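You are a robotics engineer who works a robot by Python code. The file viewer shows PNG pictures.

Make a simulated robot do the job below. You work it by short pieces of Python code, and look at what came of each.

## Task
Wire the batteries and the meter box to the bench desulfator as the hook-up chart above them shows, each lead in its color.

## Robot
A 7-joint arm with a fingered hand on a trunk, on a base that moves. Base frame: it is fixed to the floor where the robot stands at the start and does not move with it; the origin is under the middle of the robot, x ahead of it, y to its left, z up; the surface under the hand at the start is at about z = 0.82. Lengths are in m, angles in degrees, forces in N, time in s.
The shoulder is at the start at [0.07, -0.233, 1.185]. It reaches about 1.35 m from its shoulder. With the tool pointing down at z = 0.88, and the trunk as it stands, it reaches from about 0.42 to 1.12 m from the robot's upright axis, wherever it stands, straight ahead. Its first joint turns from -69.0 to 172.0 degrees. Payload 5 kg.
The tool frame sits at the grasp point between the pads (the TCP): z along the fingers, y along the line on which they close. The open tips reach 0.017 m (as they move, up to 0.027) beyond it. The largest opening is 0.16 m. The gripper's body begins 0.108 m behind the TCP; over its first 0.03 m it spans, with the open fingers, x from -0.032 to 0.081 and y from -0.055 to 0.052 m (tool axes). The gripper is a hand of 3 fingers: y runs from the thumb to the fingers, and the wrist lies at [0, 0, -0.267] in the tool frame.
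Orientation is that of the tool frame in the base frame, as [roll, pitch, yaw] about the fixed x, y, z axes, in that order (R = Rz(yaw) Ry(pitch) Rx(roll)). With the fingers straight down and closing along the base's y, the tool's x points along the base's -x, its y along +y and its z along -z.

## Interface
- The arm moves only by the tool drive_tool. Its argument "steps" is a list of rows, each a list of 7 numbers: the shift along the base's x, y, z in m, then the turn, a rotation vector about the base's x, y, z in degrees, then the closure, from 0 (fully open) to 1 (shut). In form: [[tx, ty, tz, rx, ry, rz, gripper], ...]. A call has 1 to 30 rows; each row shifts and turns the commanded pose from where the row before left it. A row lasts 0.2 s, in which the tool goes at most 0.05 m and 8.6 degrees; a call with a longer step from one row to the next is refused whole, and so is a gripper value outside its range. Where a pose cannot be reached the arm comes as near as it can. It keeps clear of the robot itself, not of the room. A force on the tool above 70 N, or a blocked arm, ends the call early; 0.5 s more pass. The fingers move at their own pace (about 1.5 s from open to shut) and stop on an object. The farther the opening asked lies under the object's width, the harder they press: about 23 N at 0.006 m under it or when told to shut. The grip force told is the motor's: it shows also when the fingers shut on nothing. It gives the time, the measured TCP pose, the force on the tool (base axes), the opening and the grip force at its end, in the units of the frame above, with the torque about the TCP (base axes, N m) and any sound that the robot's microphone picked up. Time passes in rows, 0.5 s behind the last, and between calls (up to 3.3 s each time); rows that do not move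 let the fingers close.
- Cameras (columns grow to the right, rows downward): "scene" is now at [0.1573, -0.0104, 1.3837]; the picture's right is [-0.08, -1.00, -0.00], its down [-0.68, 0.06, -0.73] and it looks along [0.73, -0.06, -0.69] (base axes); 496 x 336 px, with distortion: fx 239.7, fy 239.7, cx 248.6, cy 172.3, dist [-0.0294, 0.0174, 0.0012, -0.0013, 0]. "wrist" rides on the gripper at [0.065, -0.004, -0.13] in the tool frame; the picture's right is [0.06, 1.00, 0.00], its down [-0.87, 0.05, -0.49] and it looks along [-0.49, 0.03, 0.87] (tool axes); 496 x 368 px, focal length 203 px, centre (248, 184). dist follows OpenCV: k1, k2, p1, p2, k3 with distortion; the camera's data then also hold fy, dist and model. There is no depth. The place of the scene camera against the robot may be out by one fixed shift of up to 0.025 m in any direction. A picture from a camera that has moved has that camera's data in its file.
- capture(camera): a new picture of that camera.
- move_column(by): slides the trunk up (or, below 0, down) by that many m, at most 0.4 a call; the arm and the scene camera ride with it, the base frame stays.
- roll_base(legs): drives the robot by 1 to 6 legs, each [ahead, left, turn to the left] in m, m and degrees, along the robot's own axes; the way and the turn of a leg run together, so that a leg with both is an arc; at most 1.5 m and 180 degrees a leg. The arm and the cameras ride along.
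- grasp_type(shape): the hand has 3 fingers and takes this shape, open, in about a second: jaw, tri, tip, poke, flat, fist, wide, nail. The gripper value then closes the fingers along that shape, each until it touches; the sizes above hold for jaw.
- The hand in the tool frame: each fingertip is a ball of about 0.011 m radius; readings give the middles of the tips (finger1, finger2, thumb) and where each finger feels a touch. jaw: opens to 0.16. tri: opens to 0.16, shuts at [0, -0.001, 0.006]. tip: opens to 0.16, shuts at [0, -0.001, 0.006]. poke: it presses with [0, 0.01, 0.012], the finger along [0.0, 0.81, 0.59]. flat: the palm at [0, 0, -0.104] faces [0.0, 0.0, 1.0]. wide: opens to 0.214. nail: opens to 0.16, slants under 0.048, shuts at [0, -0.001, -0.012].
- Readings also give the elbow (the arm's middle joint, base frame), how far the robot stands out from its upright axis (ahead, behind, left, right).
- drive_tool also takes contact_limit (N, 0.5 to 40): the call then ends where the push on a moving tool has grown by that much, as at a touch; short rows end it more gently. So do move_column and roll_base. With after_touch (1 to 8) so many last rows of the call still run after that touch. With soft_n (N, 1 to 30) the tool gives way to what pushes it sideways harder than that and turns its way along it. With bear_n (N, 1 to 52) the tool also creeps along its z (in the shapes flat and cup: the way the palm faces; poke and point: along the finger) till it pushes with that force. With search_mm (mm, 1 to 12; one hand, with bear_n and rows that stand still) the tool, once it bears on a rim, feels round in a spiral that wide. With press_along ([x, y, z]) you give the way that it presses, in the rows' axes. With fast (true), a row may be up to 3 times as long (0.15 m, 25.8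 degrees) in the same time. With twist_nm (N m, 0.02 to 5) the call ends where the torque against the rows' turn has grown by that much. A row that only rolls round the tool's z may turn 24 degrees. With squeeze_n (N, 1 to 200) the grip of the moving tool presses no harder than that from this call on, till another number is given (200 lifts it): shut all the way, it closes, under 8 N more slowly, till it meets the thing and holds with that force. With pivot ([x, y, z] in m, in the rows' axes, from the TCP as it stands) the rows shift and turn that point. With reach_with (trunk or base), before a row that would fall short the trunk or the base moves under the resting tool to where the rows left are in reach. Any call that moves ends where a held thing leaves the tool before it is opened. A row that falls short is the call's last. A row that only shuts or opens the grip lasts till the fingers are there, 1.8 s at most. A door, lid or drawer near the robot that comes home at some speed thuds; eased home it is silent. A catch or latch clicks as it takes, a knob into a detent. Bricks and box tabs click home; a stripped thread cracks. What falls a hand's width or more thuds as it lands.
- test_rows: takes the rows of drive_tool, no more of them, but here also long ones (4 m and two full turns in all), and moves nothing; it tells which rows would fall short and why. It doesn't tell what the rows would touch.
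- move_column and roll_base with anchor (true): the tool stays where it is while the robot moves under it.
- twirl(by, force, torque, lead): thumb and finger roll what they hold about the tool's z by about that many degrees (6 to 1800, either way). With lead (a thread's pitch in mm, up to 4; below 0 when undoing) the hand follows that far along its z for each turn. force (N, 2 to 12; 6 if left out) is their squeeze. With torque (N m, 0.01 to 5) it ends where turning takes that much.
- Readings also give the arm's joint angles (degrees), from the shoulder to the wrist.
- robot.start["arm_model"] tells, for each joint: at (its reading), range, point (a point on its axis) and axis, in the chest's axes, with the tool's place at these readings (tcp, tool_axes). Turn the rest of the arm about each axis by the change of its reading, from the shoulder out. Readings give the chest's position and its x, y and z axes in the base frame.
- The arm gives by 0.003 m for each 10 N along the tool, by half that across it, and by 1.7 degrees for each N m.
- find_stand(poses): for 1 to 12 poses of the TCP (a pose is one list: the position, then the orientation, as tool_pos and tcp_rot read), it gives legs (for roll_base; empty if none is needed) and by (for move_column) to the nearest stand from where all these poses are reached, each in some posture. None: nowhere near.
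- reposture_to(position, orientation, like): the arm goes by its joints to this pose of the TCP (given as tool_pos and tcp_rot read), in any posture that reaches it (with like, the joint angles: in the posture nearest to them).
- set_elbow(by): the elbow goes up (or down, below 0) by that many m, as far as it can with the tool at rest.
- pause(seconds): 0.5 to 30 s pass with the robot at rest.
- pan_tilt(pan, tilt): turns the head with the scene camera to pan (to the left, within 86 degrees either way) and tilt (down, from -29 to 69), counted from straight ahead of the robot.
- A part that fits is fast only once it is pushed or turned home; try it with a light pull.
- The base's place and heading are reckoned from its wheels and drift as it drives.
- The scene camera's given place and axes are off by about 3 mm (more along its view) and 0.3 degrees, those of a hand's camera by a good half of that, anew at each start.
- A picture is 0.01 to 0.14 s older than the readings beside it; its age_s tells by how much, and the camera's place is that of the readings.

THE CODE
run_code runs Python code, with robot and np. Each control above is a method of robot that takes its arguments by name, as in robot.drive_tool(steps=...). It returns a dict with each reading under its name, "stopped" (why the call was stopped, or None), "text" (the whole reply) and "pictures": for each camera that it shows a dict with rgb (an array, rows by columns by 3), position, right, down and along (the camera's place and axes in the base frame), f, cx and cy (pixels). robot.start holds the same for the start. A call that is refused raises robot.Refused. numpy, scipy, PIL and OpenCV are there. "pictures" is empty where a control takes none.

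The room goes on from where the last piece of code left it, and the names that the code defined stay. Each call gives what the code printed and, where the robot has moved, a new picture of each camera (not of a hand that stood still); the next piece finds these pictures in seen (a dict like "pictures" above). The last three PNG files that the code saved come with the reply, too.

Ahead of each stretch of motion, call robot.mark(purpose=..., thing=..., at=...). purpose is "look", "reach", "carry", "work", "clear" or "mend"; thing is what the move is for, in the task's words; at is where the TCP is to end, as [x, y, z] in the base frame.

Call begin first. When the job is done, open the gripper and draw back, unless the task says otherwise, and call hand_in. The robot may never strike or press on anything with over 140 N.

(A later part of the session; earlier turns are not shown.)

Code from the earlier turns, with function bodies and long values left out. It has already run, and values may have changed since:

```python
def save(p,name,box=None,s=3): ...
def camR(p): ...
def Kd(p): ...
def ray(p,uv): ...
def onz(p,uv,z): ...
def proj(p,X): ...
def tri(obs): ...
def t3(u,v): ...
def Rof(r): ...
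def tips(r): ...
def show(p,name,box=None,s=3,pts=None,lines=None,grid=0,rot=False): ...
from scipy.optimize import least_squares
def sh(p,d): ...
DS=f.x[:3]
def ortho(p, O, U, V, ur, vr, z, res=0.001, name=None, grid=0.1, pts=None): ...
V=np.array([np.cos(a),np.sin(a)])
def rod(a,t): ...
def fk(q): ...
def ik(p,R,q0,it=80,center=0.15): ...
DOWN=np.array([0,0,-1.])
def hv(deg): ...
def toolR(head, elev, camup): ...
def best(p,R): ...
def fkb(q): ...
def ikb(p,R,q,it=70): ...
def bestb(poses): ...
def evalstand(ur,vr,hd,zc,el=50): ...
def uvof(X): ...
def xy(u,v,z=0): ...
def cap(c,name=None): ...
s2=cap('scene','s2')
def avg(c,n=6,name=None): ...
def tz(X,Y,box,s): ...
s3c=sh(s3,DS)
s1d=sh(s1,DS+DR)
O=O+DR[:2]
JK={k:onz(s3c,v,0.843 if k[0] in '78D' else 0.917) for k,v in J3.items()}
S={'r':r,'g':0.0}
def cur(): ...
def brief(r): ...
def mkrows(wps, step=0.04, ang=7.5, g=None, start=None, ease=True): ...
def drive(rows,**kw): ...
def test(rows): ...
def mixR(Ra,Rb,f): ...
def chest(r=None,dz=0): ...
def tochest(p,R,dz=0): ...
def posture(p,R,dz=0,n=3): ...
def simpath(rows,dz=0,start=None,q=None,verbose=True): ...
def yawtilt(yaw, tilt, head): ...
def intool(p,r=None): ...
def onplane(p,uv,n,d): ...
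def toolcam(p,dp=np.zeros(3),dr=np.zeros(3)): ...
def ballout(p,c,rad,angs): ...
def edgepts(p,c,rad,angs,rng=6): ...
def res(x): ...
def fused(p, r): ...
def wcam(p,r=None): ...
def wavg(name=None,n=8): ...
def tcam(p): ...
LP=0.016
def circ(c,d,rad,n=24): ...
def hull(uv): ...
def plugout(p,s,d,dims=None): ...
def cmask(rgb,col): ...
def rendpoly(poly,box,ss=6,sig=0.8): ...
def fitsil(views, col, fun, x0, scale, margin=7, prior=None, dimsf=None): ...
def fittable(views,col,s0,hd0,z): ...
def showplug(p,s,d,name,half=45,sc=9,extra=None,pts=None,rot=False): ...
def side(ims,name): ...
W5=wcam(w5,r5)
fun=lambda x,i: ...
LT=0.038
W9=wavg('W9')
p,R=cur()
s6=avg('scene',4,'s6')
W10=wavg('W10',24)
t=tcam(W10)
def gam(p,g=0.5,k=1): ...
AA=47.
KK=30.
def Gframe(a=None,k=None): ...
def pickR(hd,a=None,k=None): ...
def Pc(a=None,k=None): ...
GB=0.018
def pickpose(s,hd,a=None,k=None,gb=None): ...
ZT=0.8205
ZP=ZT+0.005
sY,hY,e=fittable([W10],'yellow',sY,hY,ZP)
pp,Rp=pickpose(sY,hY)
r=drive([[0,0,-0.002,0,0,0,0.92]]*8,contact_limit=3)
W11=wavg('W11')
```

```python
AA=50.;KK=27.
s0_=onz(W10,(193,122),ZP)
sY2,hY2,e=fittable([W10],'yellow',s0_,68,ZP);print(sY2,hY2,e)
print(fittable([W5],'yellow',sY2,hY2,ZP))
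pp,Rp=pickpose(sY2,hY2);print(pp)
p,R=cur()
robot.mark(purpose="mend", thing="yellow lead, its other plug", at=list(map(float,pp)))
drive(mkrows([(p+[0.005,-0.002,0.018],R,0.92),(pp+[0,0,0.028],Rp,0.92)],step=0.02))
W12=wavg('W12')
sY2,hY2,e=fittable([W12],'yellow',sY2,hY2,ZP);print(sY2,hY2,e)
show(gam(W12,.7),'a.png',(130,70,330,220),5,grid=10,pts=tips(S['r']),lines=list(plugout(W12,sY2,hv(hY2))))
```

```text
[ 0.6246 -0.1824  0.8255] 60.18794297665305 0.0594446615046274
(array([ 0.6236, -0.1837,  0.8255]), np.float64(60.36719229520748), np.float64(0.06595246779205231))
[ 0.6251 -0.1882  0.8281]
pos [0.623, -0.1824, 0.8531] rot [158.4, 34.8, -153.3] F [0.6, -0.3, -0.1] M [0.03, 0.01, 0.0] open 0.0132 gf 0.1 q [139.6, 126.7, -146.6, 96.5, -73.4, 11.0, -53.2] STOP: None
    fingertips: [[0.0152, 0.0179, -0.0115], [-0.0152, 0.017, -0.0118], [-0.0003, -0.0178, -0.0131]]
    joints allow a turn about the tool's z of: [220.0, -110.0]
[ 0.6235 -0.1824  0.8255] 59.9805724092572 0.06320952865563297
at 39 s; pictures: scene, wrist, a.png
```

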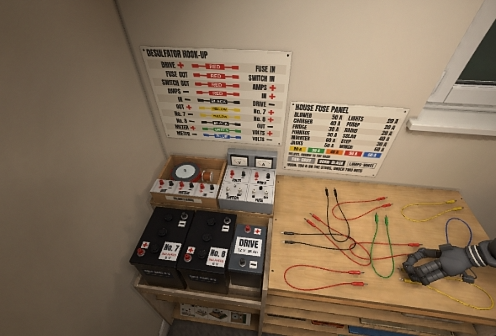

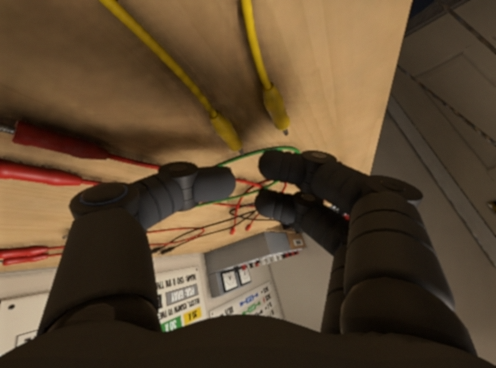

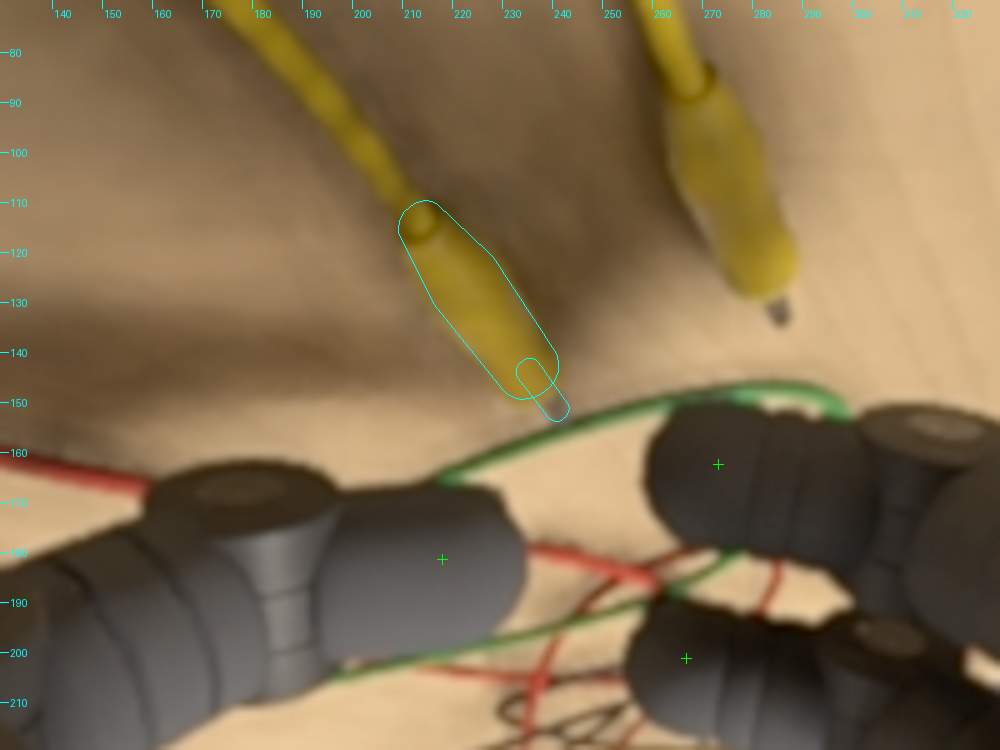

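```python
pp,Rp=pickpose(sY2,hY2);print(pp)
robot.mark(purpose="reach", thing="yellow lead, first plug", at=list(map(float,pp)))
rows=mkrows([(pp+[0,0,0.016],Rp,0.92)],step=0.01,start=(W12['tp'],W12['tR']))+[[0,0,-0.003,0,0,0,0.92]]*7
r=drive(rows,contact_limit=3)
def world(r,x): return np.array(r['tool_pos'])+Rof(r)@np.array(x)
print(tips(r),[world(r,t) for t in r['touch'] if t is not None and not isinstance(t,str)] if 'touch' in r else None)
W13=wavg('W13')
print(W13['tp'],fittable([W13],'yellow',sY2,hY2,ZP))
show(gam(W13,.7),'a.png',(180,120,320,220),8,grid=10,pts=tips(S['r']),lines=list(plugout(W13,sY2,hv(hY2))))
```

```text
[ 0.6241 -0.1882  0.8281]
pos [0.6253, -0.1909, 0.8297] rot [159.5, 35.1, -153.7] F [-0.1, -0.2, -0.7] M [0.0, -0.03, 0.03] open 0.0133 gf 0.1 q [144.5, 130.9, -146.1, 93.2, -77.5, 6.6, -57.0] STOP: stopped in row 9: the force on the tool changed by as much as was asked; the commanded pose now lies on the row's line, as far along as the tool got
    fingertips: [[0.0152, 0.0179, -0.0115], [-0.0152, 0.017, -0.0118], [-0.0002, -0.0192, -0.0128]]
    joints allow a turn about the tool's z of: [230.0, -110.0]
    stopped in row 9: the force on the tool changed by as much as was asked; the commanded pose now lies on the row's line, as far along as the tool got
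[[ 0.5997 -0.1893  0.8349]
 [ 0.6225 -0.1792  0.8524]
 [ 0.6327 -0.2123  0.8341]] None
[ 0.6254 -0.1911  0.8307] (array([ 0.6243, -0.1819,  0.8255]), np.float64(59.67572272039244), np.float64(0.0892864495725151))
at 42 s; pictures: scene, wrist, a.png
```

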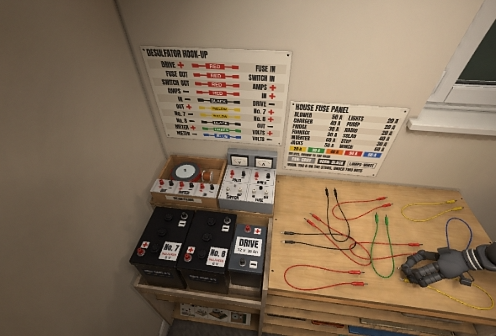

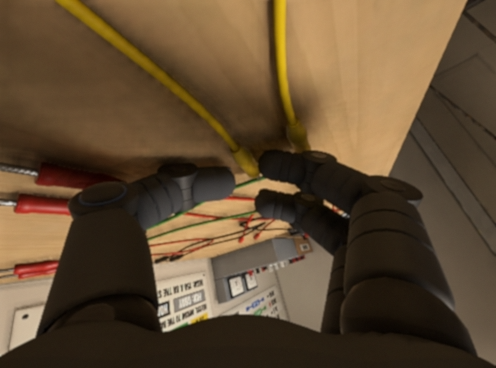

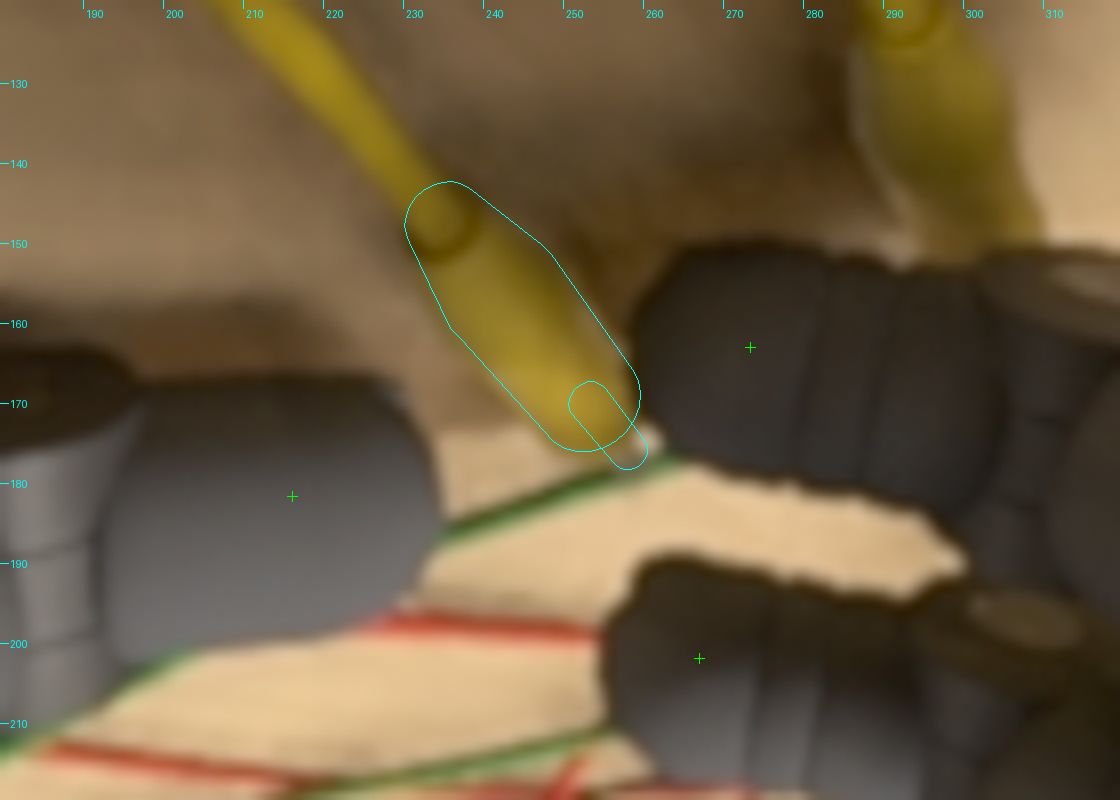

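```python
def touches(r):
    for l in r['text'].split('\n'):
        if l.startswith('touch:'): return eval(l[6:].replace('-,','None,').replace(' -]',' None]'))
    return [None]*3
def fdiag(r):
    T=tips(r);tt=touches(r)
    for n,c,t in zip(('f1','f2','th'),T,tt): print('   ',n,'z %.4f'%c[2], '' if t is None else ('touch rel',np.round(world(r,t)-c,4),'z %.4f'%world(r,t)[2]))
rows=[[-0.001,0.0028,0,0,0,0,0.92],[0,0,-0.0015,0,0,0,0.95],[0,0,-0.0015,0,0,0,0.98],[0,0,-0.0005,0,0,0,1.0],[0,0,0,0,0,0,1.0],[0,0,0,0,0,0,1.0]]
r=drive(rows,squeeze_n=10);fdiag(r)
W14=wavg('W14')
show(gam(W14,.7),'a.png',(180,120,320,220),8,grid=10,pts=tips(S['r']),lines=list(plugout(W14,sY2,hv(hY2))))
```

```text
pos [0.6266, -0.1892, 0.8296] rot [159.5, 34.9, -153.7] F [2.4, -0.8, 6.6] M [-0.03, 0.13, 0.04] open 0.0017 gf 9.6 q [144.5, 130.9, -146.5, 93.3, -77.2, 6.5, -56.9] STOP: None
    mean force: [1.1, 0.18, 6.21]
    fingertips: [[0.0156, 0.0139, -0.0129], [-0.0151, 0.0069, -0.0142], [0.0005, -0.0137, -0.0131]]
    touch: [[0.0144, 0.0056, -0.0011], -, [0.0066, -0.0049, -0.0022]]
    joints allow a turn about the tool's z of: [230.0, -110.0]
    f1 z 0.8346 ('touch rel', array([ 0.0097,  0.0007, -0.0108]), 'z 0.8238')
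    f2 z 0.8511 
    th z 0.8354 ('touch rel', array([-0.0062,  0.0104, -0.0093]), 'z 0.8261')
at 43 s; pictures: scene, wrist, a.png
```

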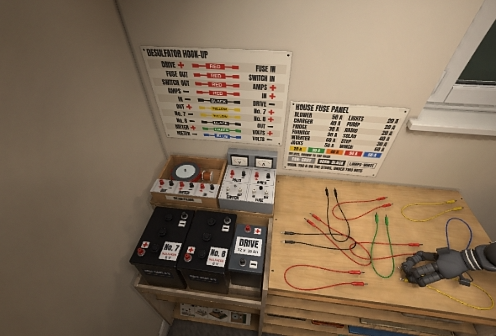

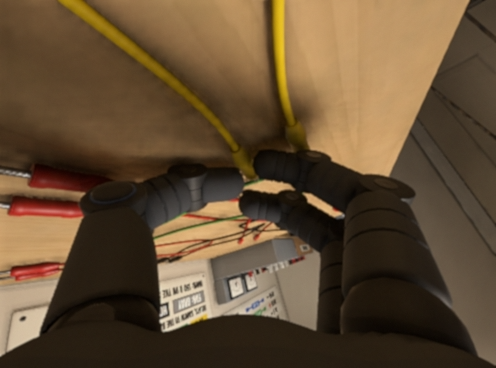

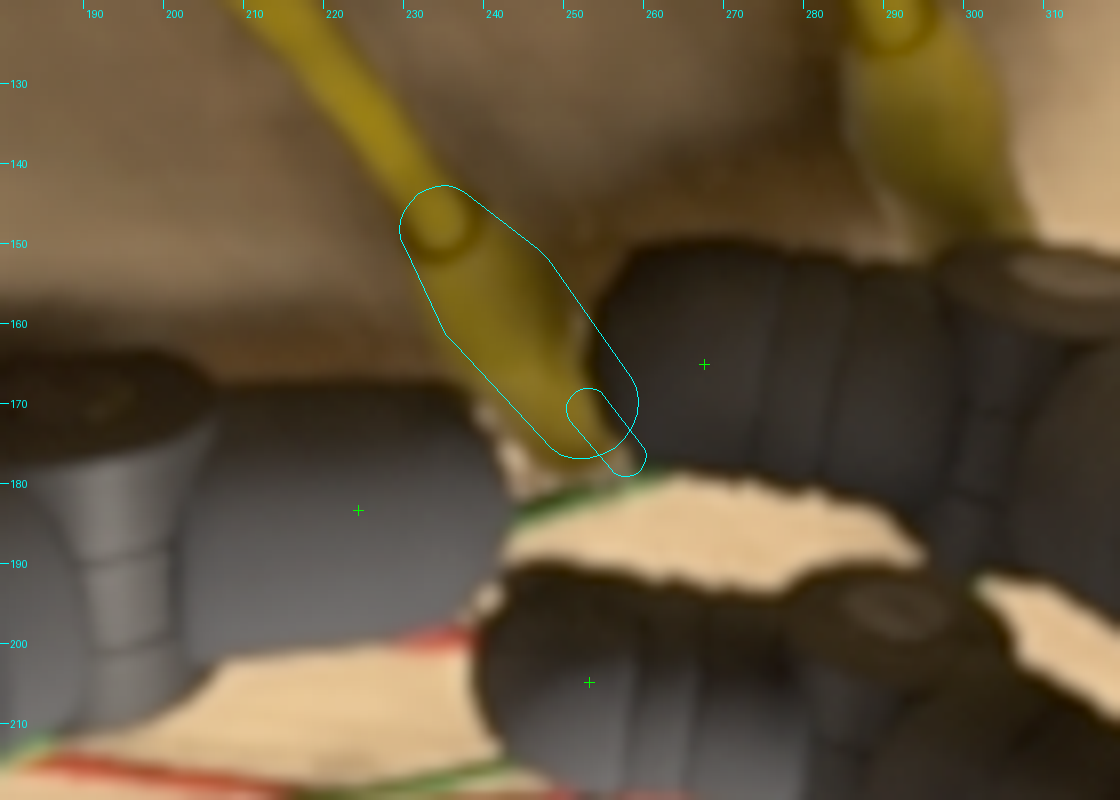

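```python
robot.mark(purpose="carry", thing="yellow lead, first plug", at=[0.626,-0.189,0.86])
r=drive([[0,0,0.004,0,0,0,1],[0,0,0.006,0,0,0,1],[0,0,0.008,0,0,0,1],[0,0,0.008,0,0,0,1],[0,0,0.008,0,0,0,1]]);fdiag(r)
W15=wavg('W15')
show(gam(W15,.7),'a.png',(180,110,320,220),8,grid=10,pts=tips(S['r']))
```

```text
pos [0.6257, -0.1881, 0.8604] rot [159.4, 35.0, -153.8] F [-1.1, 0.3, 0.5] M [-0.02, -0.01, -0.04] open 0.0 gf 4.4 q [137.7, 126.2, -145.4, 97.5, -71.6, 11.3, -52.0] STOP: None
    fingertips: [[0.0148, 0.0131, -0.011], [-0.0161, 0.0073, -0.0134], [0.0005, -0.0137, -0.0131]]
    touch: [[0.0099, 0.0059, -0.0018], -, [0.0068, -0.0046, -0.0008]]
    joints allow a turn about the tool's z of: [220.0, -120.0]
    f1 z 0.8641 ('touch rel', array([ 0.0109,  0.0015, -0.0063]), 'z 0.8578')
    f2 z 0.8820 
    th z 0.8662 ('touch rel', array([-0.006 ,  0.0114, -0.0104]), 'z 0.8558')
at 45 s; pictures: scene, wrist, a.png
```

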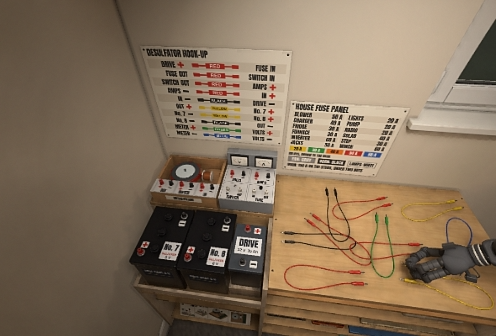

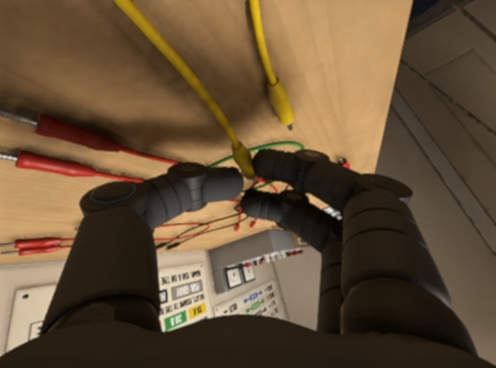

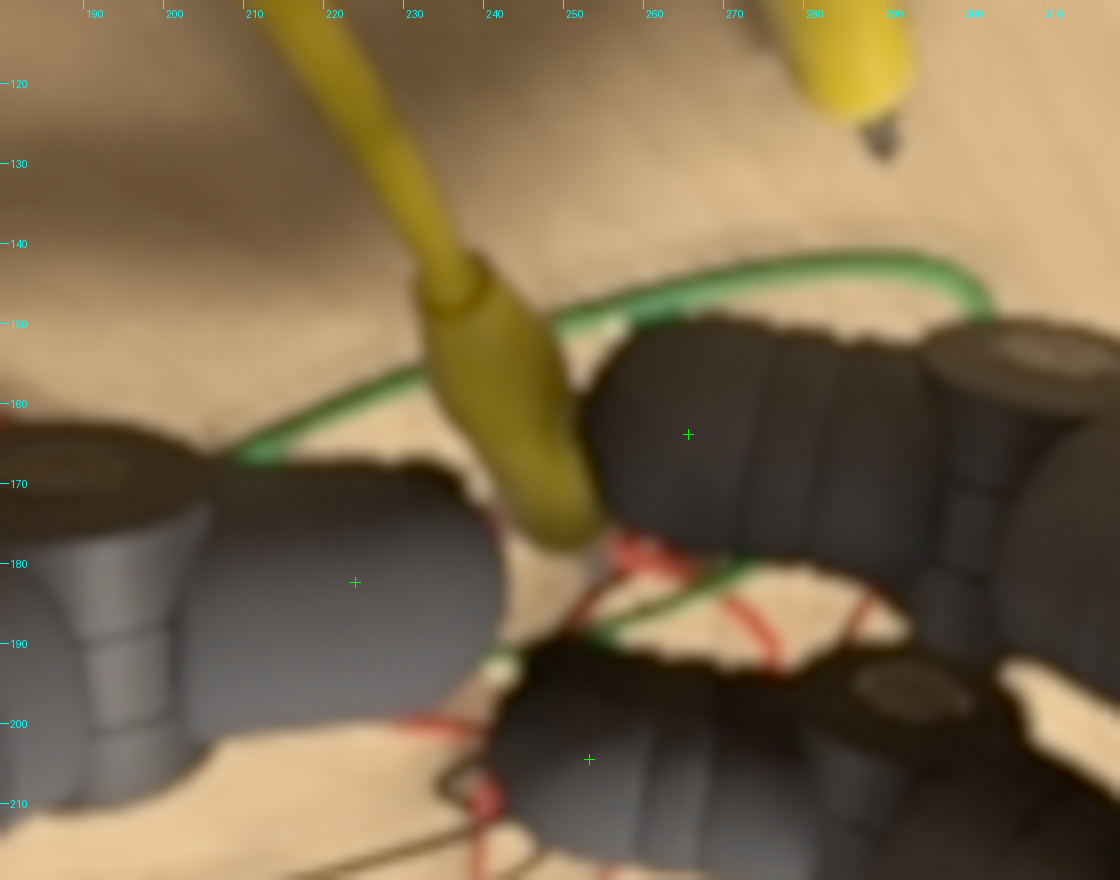

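```python
r=drive([[0,0,0.008,0,0,0,1],[0,0,0.008,0,0,0,1],[0,0,0.008,0,0,0,1],[0,0,0,0,0,0,1],[0,0,0,0,0,0,1]],squeeze_n=20);fdiag(r)
W16=wavg('W16',16)
def inhand(x):
    # x: contact-centre (3), a, k, distance from there to the shoulder
    d,n,w=Gframe(x[3],x[4]);return x[:3]+x[5]*d,d
tt=touches(r);cc=(np.array(tt[0])+np.array(tt[2]))/2;print(cc)
t=tcam(W16)
x,e=fitsil([t],'yellow',lambda x,i:inhand(x),[*cc,50,20,0.013],[.001,.001,.001,2,2,.001],prior=lambda x:np.r_[(x[:3]-cc)/.0007,(x[5]-.013)/.003]);print(x,e)
s,d=inhand(x);print(s,d)
s7=avg('scene',4,'s7');sw=world(r,s);dw=Rof(r)@d
side([showplug(gam(t,.7),s,d,None,40,9),showplug(sh(s7,DS),sw,dw,None,30,12)],'a.png')
```

```text
pos [0.6243, -0.1888, 0.8841] rot [159.5, 35.0, -153.7] F [0.3, 0.6, 0.3] M [0.01, 0.0, 0.01] open 0.0001 gf 9.4 q [133.4, 123.9, -143.0, 100.0, -69.3, 13.6, -49.3] STOP: None
    mean force: [0.03, 0.2, -0.11]
    fingertips: [[0.0148, 0.0131, -0.011], [-0.0155, 0.0057, -0.0142], [0.0001, -0.0139, -0.0119]]
    touch: [[0.0088, 0.0053, -0.0008], -, [0.0072, -0.0056, -0.0008]]
    joints allow a turn about the tool's z of: [220.0, -130.0]
    f1 z 0.8878 ('touch rel', array([ 0.0124,  0.002 , -0.0066]), 'z 0.8812')
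    f2 z 0.9055 
    th z 0.8892 ('touch rel', array([-0.0065,  0.0098, -0.0102]), 'z 0.8790')
[ 0.008  -0.0001 -0.0008]
[ 0.0084 -0.      0.0033 49.5168 17.851   0.0131] 0.1949878853638891
[-0.0011  0.003   0.0118] [-0.724   0.2332  0.6492]
noise 0.6032720797448852
at 46 s; pictures: scene, wrist, a.png
```

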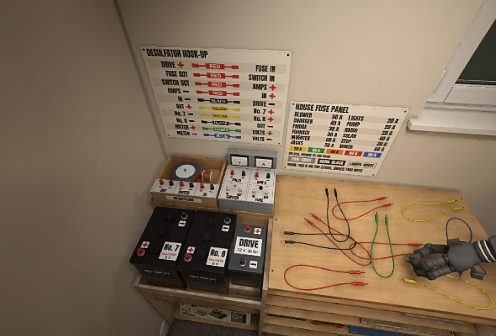

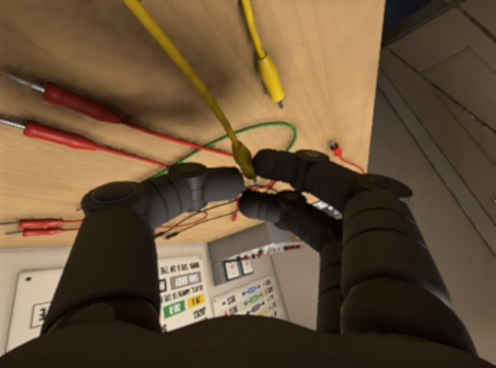

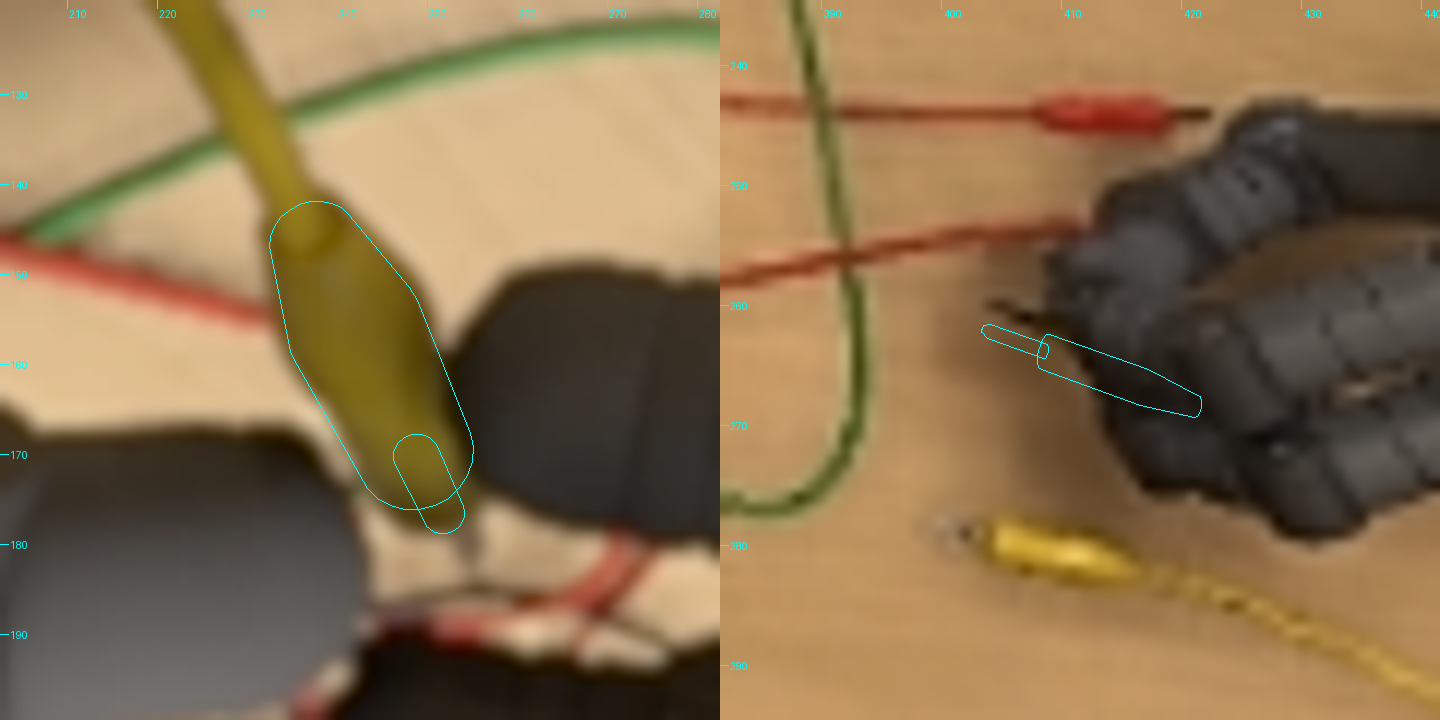

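```python
CC=np.array([0.0082,0.0002,-0.001])
def holdfit(t,tail,tip,gb0=0.013,cc=None,a0=52,k0=18,extra=None):
    cc=CC if cc is None else cc
    def res(x):
        s,d=inhand(x);o=[(x[:3]-cc)/.0006,[(x[5]-gb0)/.002]]
        if tail is not None:o.append((proj(t,s-LT*d)-tail)/.4)
        if tip is not None:o.append((proj(t,s+(LP-.002)*d)-tip)/.5)
        if extra is not None:o.append((proj(t,s)-extra)/.5)
        return np.concatenate(o)
    f=least_squares(res,[*cc,a0,k0,gb0],x_scale=[.001,.001,.001,1,1,.001]);s,d=inhand(f.x)
    print('hold',np.round(f.x,4),'res',np.round(f.fun,1),'tip',s+LP*d);return s,d
s,d=holdfit(tcam(W16),(236.3,144.8),(254.3,181.5))
p,R=cur()
robot.mark(purpose="carry", thing="yellow lead, first plug", at=[0.68,-0.1,1.03])
rows=mkrows([((0.67,-0.12,1.03),R,1.0)],step=0.03);test(rows)
r=drive(rows);fdiag(r)
W17=wavg('W17',12)
side([showplug(gam(tcam(W),.7),s,d,None,40,9) for W in(W16,W17)],'a.png')
```

```text
hold [ 0.0085  0.0007 -0.0009 55.6972 19.8951  0.0128] res [ 0.4  0.8  0.2 -0.1 -0.2  0.1 -0.3  0.1] tip [-0.0139  0.0088  0.0154]
7 every row is in reach
fingertips at the last pose, as now bent (base frame): [[0.648, -0.121, 1.035], [0.674, -0.117, 1.052], [0.674, -0.136, 1.037]]
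pos [0.6727, -0.1196, 1.03] rot [159.4, 34.9, -153.8] F [0.4, -0.1, -0.2] M [-0.01, 0.0, -0.02] open 0.0001 gf 8.7 q [123.1, 116.9, -129.3, 116.3, -65.9, 16.0, -28.8] STOP: None
    fingertips: [[0.0148, 0.0131, -0.011], [-0.0151, 0.0053, -0.0138], [0.0001, -0.0139, -0.0119]]
    touch: [[0.0092, 0.0063, -0.0014], -, [0.0068, -0.0044, -0.001]]
    joints allow a turn about the tool's z of: [200.0, -140.0]
    f1 z 1.0338 ('touch rel', array([ 0.0113,  0.0022, -0.0061]), 'z 1.0276')
    f2 z 1.0508 
    th z 1.0351 ('touch rel', array([-0.007 ,  0.0107, -0.0095]), 'z 1.0256')
at 48 s; pictures: scene, wrist, a.png
```

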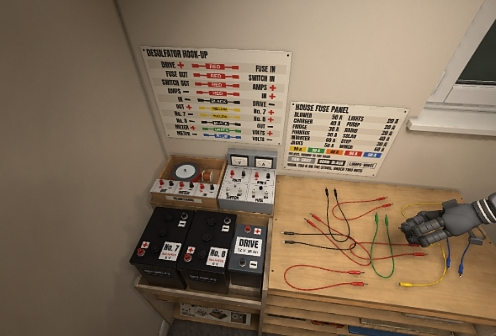

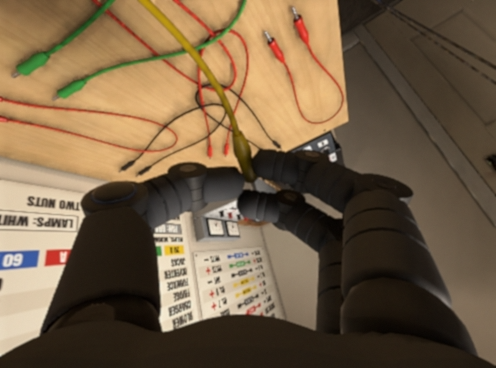

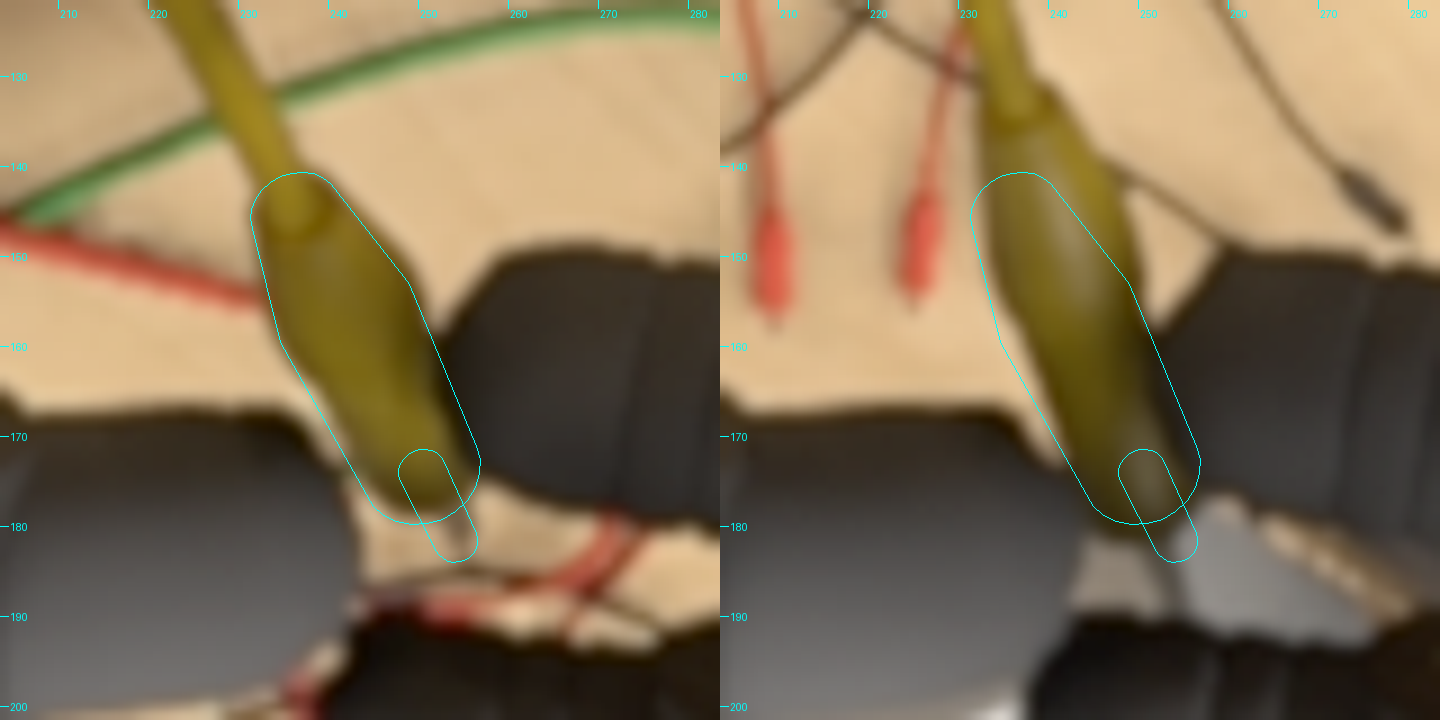

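```python
s,d=holdfit(tcam(W17),(236.5,133.5),None,extra=(249.3,175.5),a0=75,k0=15)
print(S['r']['elbow'])
def heights(a,k):
    d,n,w=Gframe(a,k)
    th=max(0.0115,np.array([0.0066,0.0088,0.0115])@w,np.array([0,-0.023,-0.0062])@w+0.013)
    f=max(0.0105,np.array([0.005,-0.0075,0.0098])@w)
    FT_=np.array([0.015,0.025,0.0018])
    return round(th,4),round(f,4),round(FT_@w-(th-f),4),'corner heights',round(th-np.array([0.0066,0.0088,0.0115])@w,4),round(f-np.array([-0.005,-0.0075,0.0098])@w,4)
for a in(55,60,65,70):
    for k in(20,26,32,38):print(a,k,heights(a,k))
pp,Rp=pickpose(sY2,hY2,65,30)
posture(pp,Rp,n=2)
rows=mkrows([(pp+[0,0,0.02],Rp),(pp,Rp)]);test(rows)
```

```text
hold [ 0.0086  0.0005 -0.0008 71.0294 16.1997  0.0108] res [ 0.6  0.5  0.3 -1.1 -0.1  0.1 -0.2  0.3] tip [-0.0157  0.0075  0.0078]
[0.1234, -0.2879, 1.346]
55 20 (np.float64(0.0124), np.float64(0.0122), np.float64(0.0044), 'corner heights', np.float64(0.0012), np.float64(0.0054))
55 26 (np.float64(0.0137), np.float64(0.0125), np.float64(0.0017), 'corner heights', np.float64(0.0031), np.float64(0.0052))
55 32 (np.float64(0.0149), np.float64(0.0127), np.float64(-0.001), 'corner heights', np.float64(0.005), np.float64(0.0049))
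55 38 (np.float64(0.016), np.float64(0.0129), np.float64(-0.0037), 'corner heights', np.float64(0.0067), np.float64(0.0045))
60 20 (np.float64(0.0116), np.float64(0.0121), np.float64(0.0049), 'corner heights', np.float64(0.0), np.float64(0.0047))
60 26 (np.float64(0.0127), np.float64(0.0124), np.float64(0.0025), 'corner heights', np.float64(0.0017), np.float64(0.0045))
60 32 (np.float64(0.0137), np.float64(0.0126), np.float64(0.0002), 'corner heights', np.float64(0.0033), np.float64(0.0042))
60 38 (np.float64(0.0147), np.float64(0.0128), np.float64(-0.0022), 'corner heights', np.float64(0.0049), np.float64(0.0039))
65 20 (np.float64(0.0118), np.float64(0.012), np.float64(0.0042), 'corner heights', np.float64(0.0), np.float64(0.004))
65 26 (np.float64(0.0116), np.float64(0.0122), np.float64(0.0032), 'corner heights', np.float64(0.0003), np.float64(0.0038))
65 32 (np.float64(0.0125), np.float64(0.0124), np.float64(0.0012), 'corner heights', np.float64(0.0017), np.float64(0.0036))
65 38 (np.float64(0.0134), np.float64(0.0125), np.float64(-0.0007), 'corner heights', np.float64(0.003), np.float64(0.0033))
70 20 (np.float64(0.0119), np.float64(0.0117), np.float64(0.0034), 'corner heights', np.float64(0.0), np.float64(0.0032))
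70 26 (np.float64(0.0115), np.float64(0.0119), np.float64(0.0029), 'corner heights', np.float64(0.0), np.float64(0.0031))
70 32 (0.0115, np.float64(0.012), np.float64(0.002), 'corner heights', np.float64(0.0004), np.float64(0.0029))
70 38 (np.float64(0.012), np.float64(0.0121), np.float64(0.0006), 'corner heights', np.float64(0.0013), np.float64(0.0027))
   [ 40.  95. -93. 105. -23.  12. -24.] 0.0 39 elbow [ 0.2895 -0.3421  1.4955]
   [ 37.  95. -91. 105. -22.  12. -23.] 0.0 39 elbow [ 0.2912 -0.3421  1.4967]
7 every row is in reach
fingertips at the last pose, as now bent (base frame): [[0.6, -0.19, 0.833], [0.628, -0.184, 0.845], [0.625, -0.205, 0.834]]
at 49 s; pictures: scene, wrist
```

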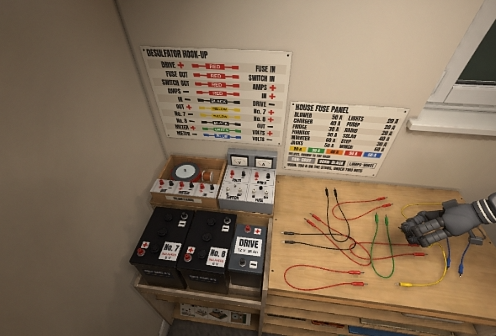

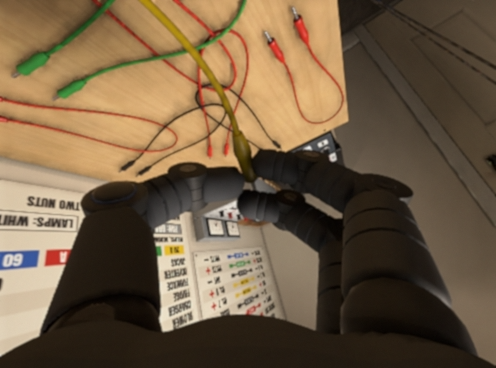

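```python
AA=62.;KK=31.
def Pc(a=None,k=None):
    d,n,w=Gframe(a,k);return np.array([0.0075,0,-0.0126])+0.0075*w
pp,Rp=pickpose(sY2,hY2)
robot.mark(purpose="mend", thing="yellow lead, first plug: seat it in the pinch", at=list(map(float,pp)))
brief(robot.set_elbow(by=0.14));print(S['r']['elbow'])
rows=mkrows([(pp+[0,0,0.022],Rp)],step=0.035);drive(rows)
rows=mkrows([(pp+[0,0,0.016],Rp)],step=0.01)+[[0,0,-0.003,0,0,0,1.0]]*7
r=drive(rows,contact_limit=4,squeeze_n=6);fdiag(r);print(pp)
W18=wavg('W18')
show(gam(W18,.7),'a.png',(180,110,320,220),8,grid=10,pts=tips(S['r']))
```

```text
pos [0.6733, -0.119, 1.0296] rot [159.4, 35.0, -153.7] F [-0.3, -0.2, -0.2] M [0.02, -0.02, 0.01] open 0.0001 gf 9.2 q [88.7, 109.1, -111.8, 117.6, -44.6, 21.3, -23.7] STOP: None
    fingertips: [[0.0148, 0.0131, -0.011], [-0.0151, 0.0053, -0.0138], [0.0001, -0.0139, -0.0119]]
    touch: [[0.0088, 0.0057, -0.0011], -, [0.0071, -0.0057, -0.0003]]
[0.1489, -0.3143, 1.4803]
pos [0.6212, -0.1896, 0.8503] rot [164.5, 23.9, -154.4] F [0.0, -0.4, 0.2] M [0.05, -0.02, 0.01] open 0.0001 gf 8.9 q [79.6, 99.8, -125.7, 106.1, -29.8, 13.8, -26.6] STOP: None
    fingertips: [[0.0138, 0.0138, -0.0096], [-0.0149, 0.0023, -0.0141], [0.0005, -0.0107, -0.0123]]
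    touch: [[0.0089, 0.008, 0.0003], -, [0.0048, -0.0035, -0.0028]]
    joints allow a turn about the tool's z of: [200.0, -140.0]
pos [0.6253, -0.1922, 0.8263] rot [165.0, 23.3, -154.3] F [0.7, 0.0, -0.1] M [-0.03, -0.03, 0.05] open 0.0001 gf 4.6 q [78.1, 97.3, -127.4, 104.4, -26.5, 13.4, -25.9] STOP: stopped in row 7: the force on the tool changed by as much as was asked; the commanded pose now lies on the row's line, as far along as the tool got
    fingertips: [[0.0153, 0.0127, -0.0112], [-0.0152, 0.0059, -0.0136], [-0.0005, -0.0133, -0.012]]
    touch: [[0.0106, 0.0055, -0.0032], -, [0.0054, -0.0041, -0.0006]]
    joints allow a turn about the tool's z of: [200.0, -140.0]
    stopped in row 7: the force on the tool changed by as much as was asked; the commanded pose now lies on the row's line, as far along as the tool got
    f1 z 0.8332 ('touch rel', array([ 0.0094, -0.0009, -0.0069]), 'z 0.8263')
    f2 z 0.8458 
    th z 0.8340 ('touch rel', array([-0.0069,  0.0098, -0.0103]), 'z 0.8237')
[ 0.6236 -0.1898  0.8249]
at 55 s; pictures: scene, wrist, a.png
```

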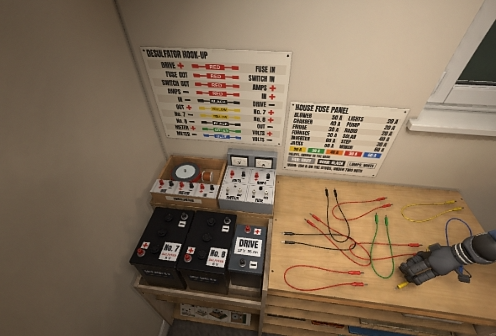

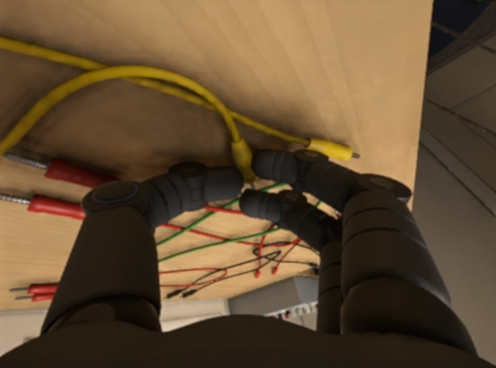

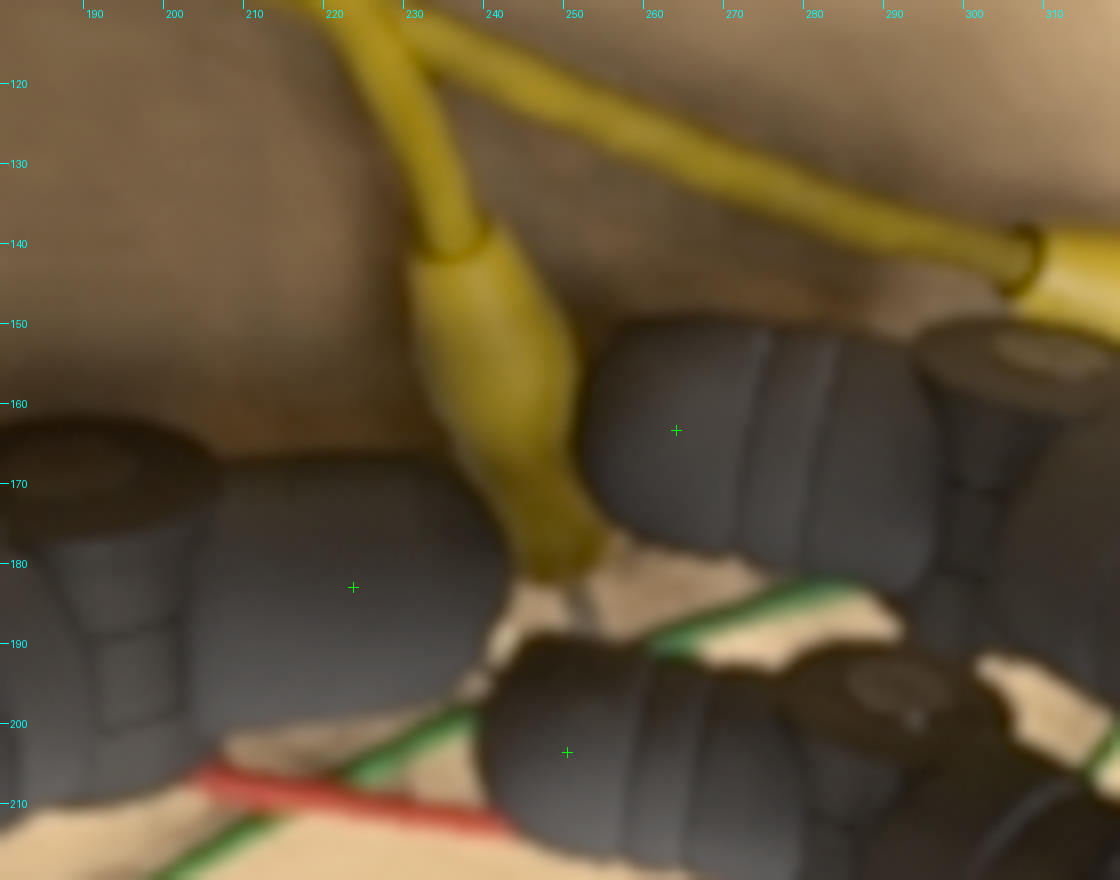

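```python
r=drive([[0,0,-0.0015,0,0,0,1.0],[0,0,-0.0015,0,0,0,1.0],[0,0,0,0,0,0,1.0],[0,0,0,0,0,0,1.0]],squeeze_n=3);fdiag(r)
r=drive([[0,0,0,0,0,0,1.0]]*4,squeeze_n=20);fdiag(r)
W19=wavg('W19')
robot.mark(purpose="carry", thing="yellow lead, first plug", at=[0.67,-0.12,1.03])
p,R=cur()
r=drive(mkrows([(p+[0,0,0.02],R)],step=0.008)+mkrows([((0.67,-0.12,1.03),R)],step=0.03,start=(p+[0,0,0.02],R)));fdiag(r)
W20=wavg('W20')
side([show(gam(W,.7),None,(205,115,295,215),8,grid=10) for W in(W19,W20)],'a.png')
```

```text
pos [0.6241, -0.1898, 0.8252] rot [164.9, 23.2, -154.2] F [0.7, 2.1, 7.2] M [-0.02, 0.11, -0.05] open 0.0001 gf 3.0 q [76.7, 96.7, -126.8, 104.0, -25.7, 13.6, -25.7] STOP: None
    mean force: [0.12, 0.89, 7.48]
    fingertips: [[0.0152, 0.0132, -0.0113], [-0.0152, 0.0059, -0.0136], [-0.0005, -0.0133, -0.012]]
    touch: [[0.015, 0.0053, -0.0017], -, [0.0066, -0.0054, -0.0019]]
    joints allow a turn about the tool's z of: [200.0, -140.0]
    f1 z 0.8324 ('touch rel', array([ 0.0064, -0.0026, -0.0103]), 'z 0.8221')
    f2 z 0.8447 
    th z 0.8329 ('touch rel', array([-0.0076,  0.0077, -0.0099]), 'z 0.8230')
pos [0.6243, -0.1902, 0.8251] rot [165.0, 23.2, -154.4] F [-0.3, 0.9, 7.1] M [-0.04, 0.12, 0.0] open 0.0001 gf 19.6 q [76.7, 96.7, -126.8, 104.0, -25.8, 13.6, -25.6] STOP: None
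    mean force: [0.36, 1.07, 7.0]
    fingertips: [[0.0152, 0.0132, -0.0113], [-0.0149, 0.0022, -0.0145], [-0.0005, -0.0111, -0.0123]]
    touch: [[0.0139, 0.0057, -0.0034], -, [0.0036, -0.0042, -0.0048]]
    joints allow a turn about the tool's z of: [200.0, -140.0]
    f1 z 0.8323 ('touch rel', array([ 0.0067, -0.0025, -0.0083]), 'z 0.8240')
    f2 z 0.8444 
    th z 0.8336 ('touch rel', array([-0.0052,  0.0071, -0.0066]), 'z 0.8269')
pos [0.6713, -0.1188, 1.0285] rot [165.1, 23.4, -154.3] F [0.6, -0.4, 0.1] M [0.0, -0.01, -0.05] open 0.0001 gf 9.4 q [81.7, 105.4, -103.2, 121.5, -51.4, 10.4, -14.3] STOP: None
    fingertips: [[0.0139, 0.0115, -0.0109], [-0.0147, 0.0025, -0.014], [-0.0005, -0.0111, -0.0123]]
    touch: [[0.0107, 0.0042, -0.0038], -, [0.0052, -0.0043, -0.0052]]
    joints allow a turn about the tool's z of: [190.0, -150.0]
    f1 z 1.0354 ('touch rel', array([ 0.008 , -0.0019, -0.0067]), 'z 1.0286')
    f2 z 1.0473 
    th z 1.0370 ('touch rel', array([-0.0065,  0.0062, -0.007 ]), 'z 1.0300')
at 61 s; pictures: scene, wrist, a.png
```

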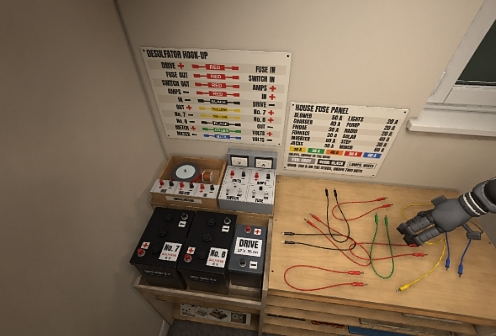

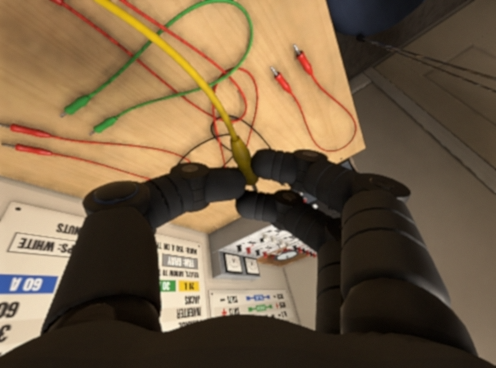

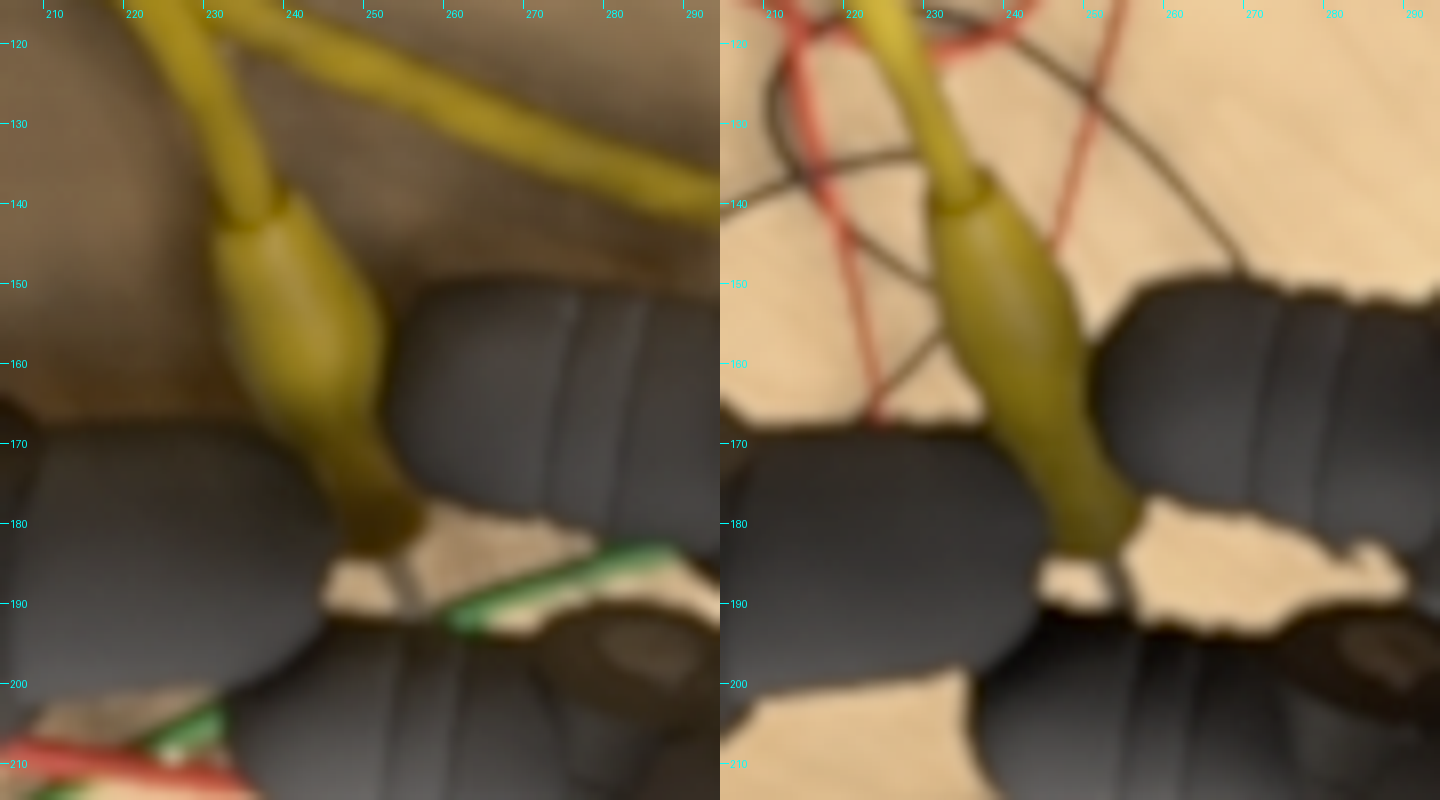

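```python
CC=np.array([0.0080,0.0,-0.0047])
t=tcam(W20)
s,d=holdfit(t,(234.4,137.2),None,extra=(250.8,178.3),a0=65,k0=22)
HS,HD=s,d
showplug(gam(t,.7),s,d,'a.png',40,9)
def insR(d,psi):
    # tool orientation with the plug's pin straight down and the fingers pointing along base heading psi
    z=np.array([0,0,1.]);h=z-d*(z@d);h/=np.linalg.norm(h)
    return np.array([DOWN,hv(psi),np.cross(DOWN,hv(psi))]).T@np.array([d,h,np.cross(d,h)])
def inspose(jack,psi,above,s=None,d=None):
    s=HS if s is None else s;d=HD if d is None else d
    R=insR(d,psi);return np.array(jack)+[0,0,above]-R@(s+LP*d),R
BH=-19.3
for psi in(30,45,60):
    p7,R7=inspose(JK['7+'],psi+BH,0.02);print(psi);posture(p7,R7,n=2)
print('corner',uvof(tri([(s1d,t3(683,250)),(s3c,t3(349,20))])[0]))
for cam,a,b in[(s1d,t3(678,50),t3(690,480)),(sh(s2,DS),t3(940,30),t3(900,570)),(s3c,t3(349,20),t3(447,295))]:
    print([uvof(onplane(cam,q,[*V,0],O@V+0.545)) for q in(a,b)])
```

```text
hold [ 0.0085  0.0007 -0.0045 70.6912 19.7088  0.0115] res [ 0.8  1.1  0.3 -0.7 -0.1  0.1 -0.5  0.3] tip [-0.016   0.0094  0.0046]
30
   [  5.  -4. -64.  91.  55. -26. 105.] 0.0 19 elbow [0.3677 0.2969 0.9391]
   [  5.  -4. -63.  91.  55. -26. 105.] 0.0 19 elbow [0.3675 0.297  0.9391]
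45
   [ 13.   7. -70.  97.  40. -33. 118.] 0.0 30 elbow [0.4366 0.1859 0.9481]
   [ 12.   7. -69.  97.  40. -33. 118.] 0.0 30 elbow [0.4319 0.188  0.9468]
60
   [ 14.  14. -64. 100.  16. -30. 127.] 0.0 37 elbow [0.45   0.1243 0.9593]
   [ 14.  13. -64. 100.  16. -30. 127.] 0.0 36 elbow [0.4472 0.1257 0.9582]
corner [0.4315 0.3776 1.3065]
[array([0.558 , 0.545 , 1.6633]), array([0.5647, 0.545 , 0.9366])]
[array([0.5646, 0.545 , 1.6125]), array([0.5613, 0.545 , 0.9321])]
[array([0.5715, 0.545 , 1.2127]), array([0.5585, 0.545 , 0.8978])]
at 61 s; pictures: a.png
```

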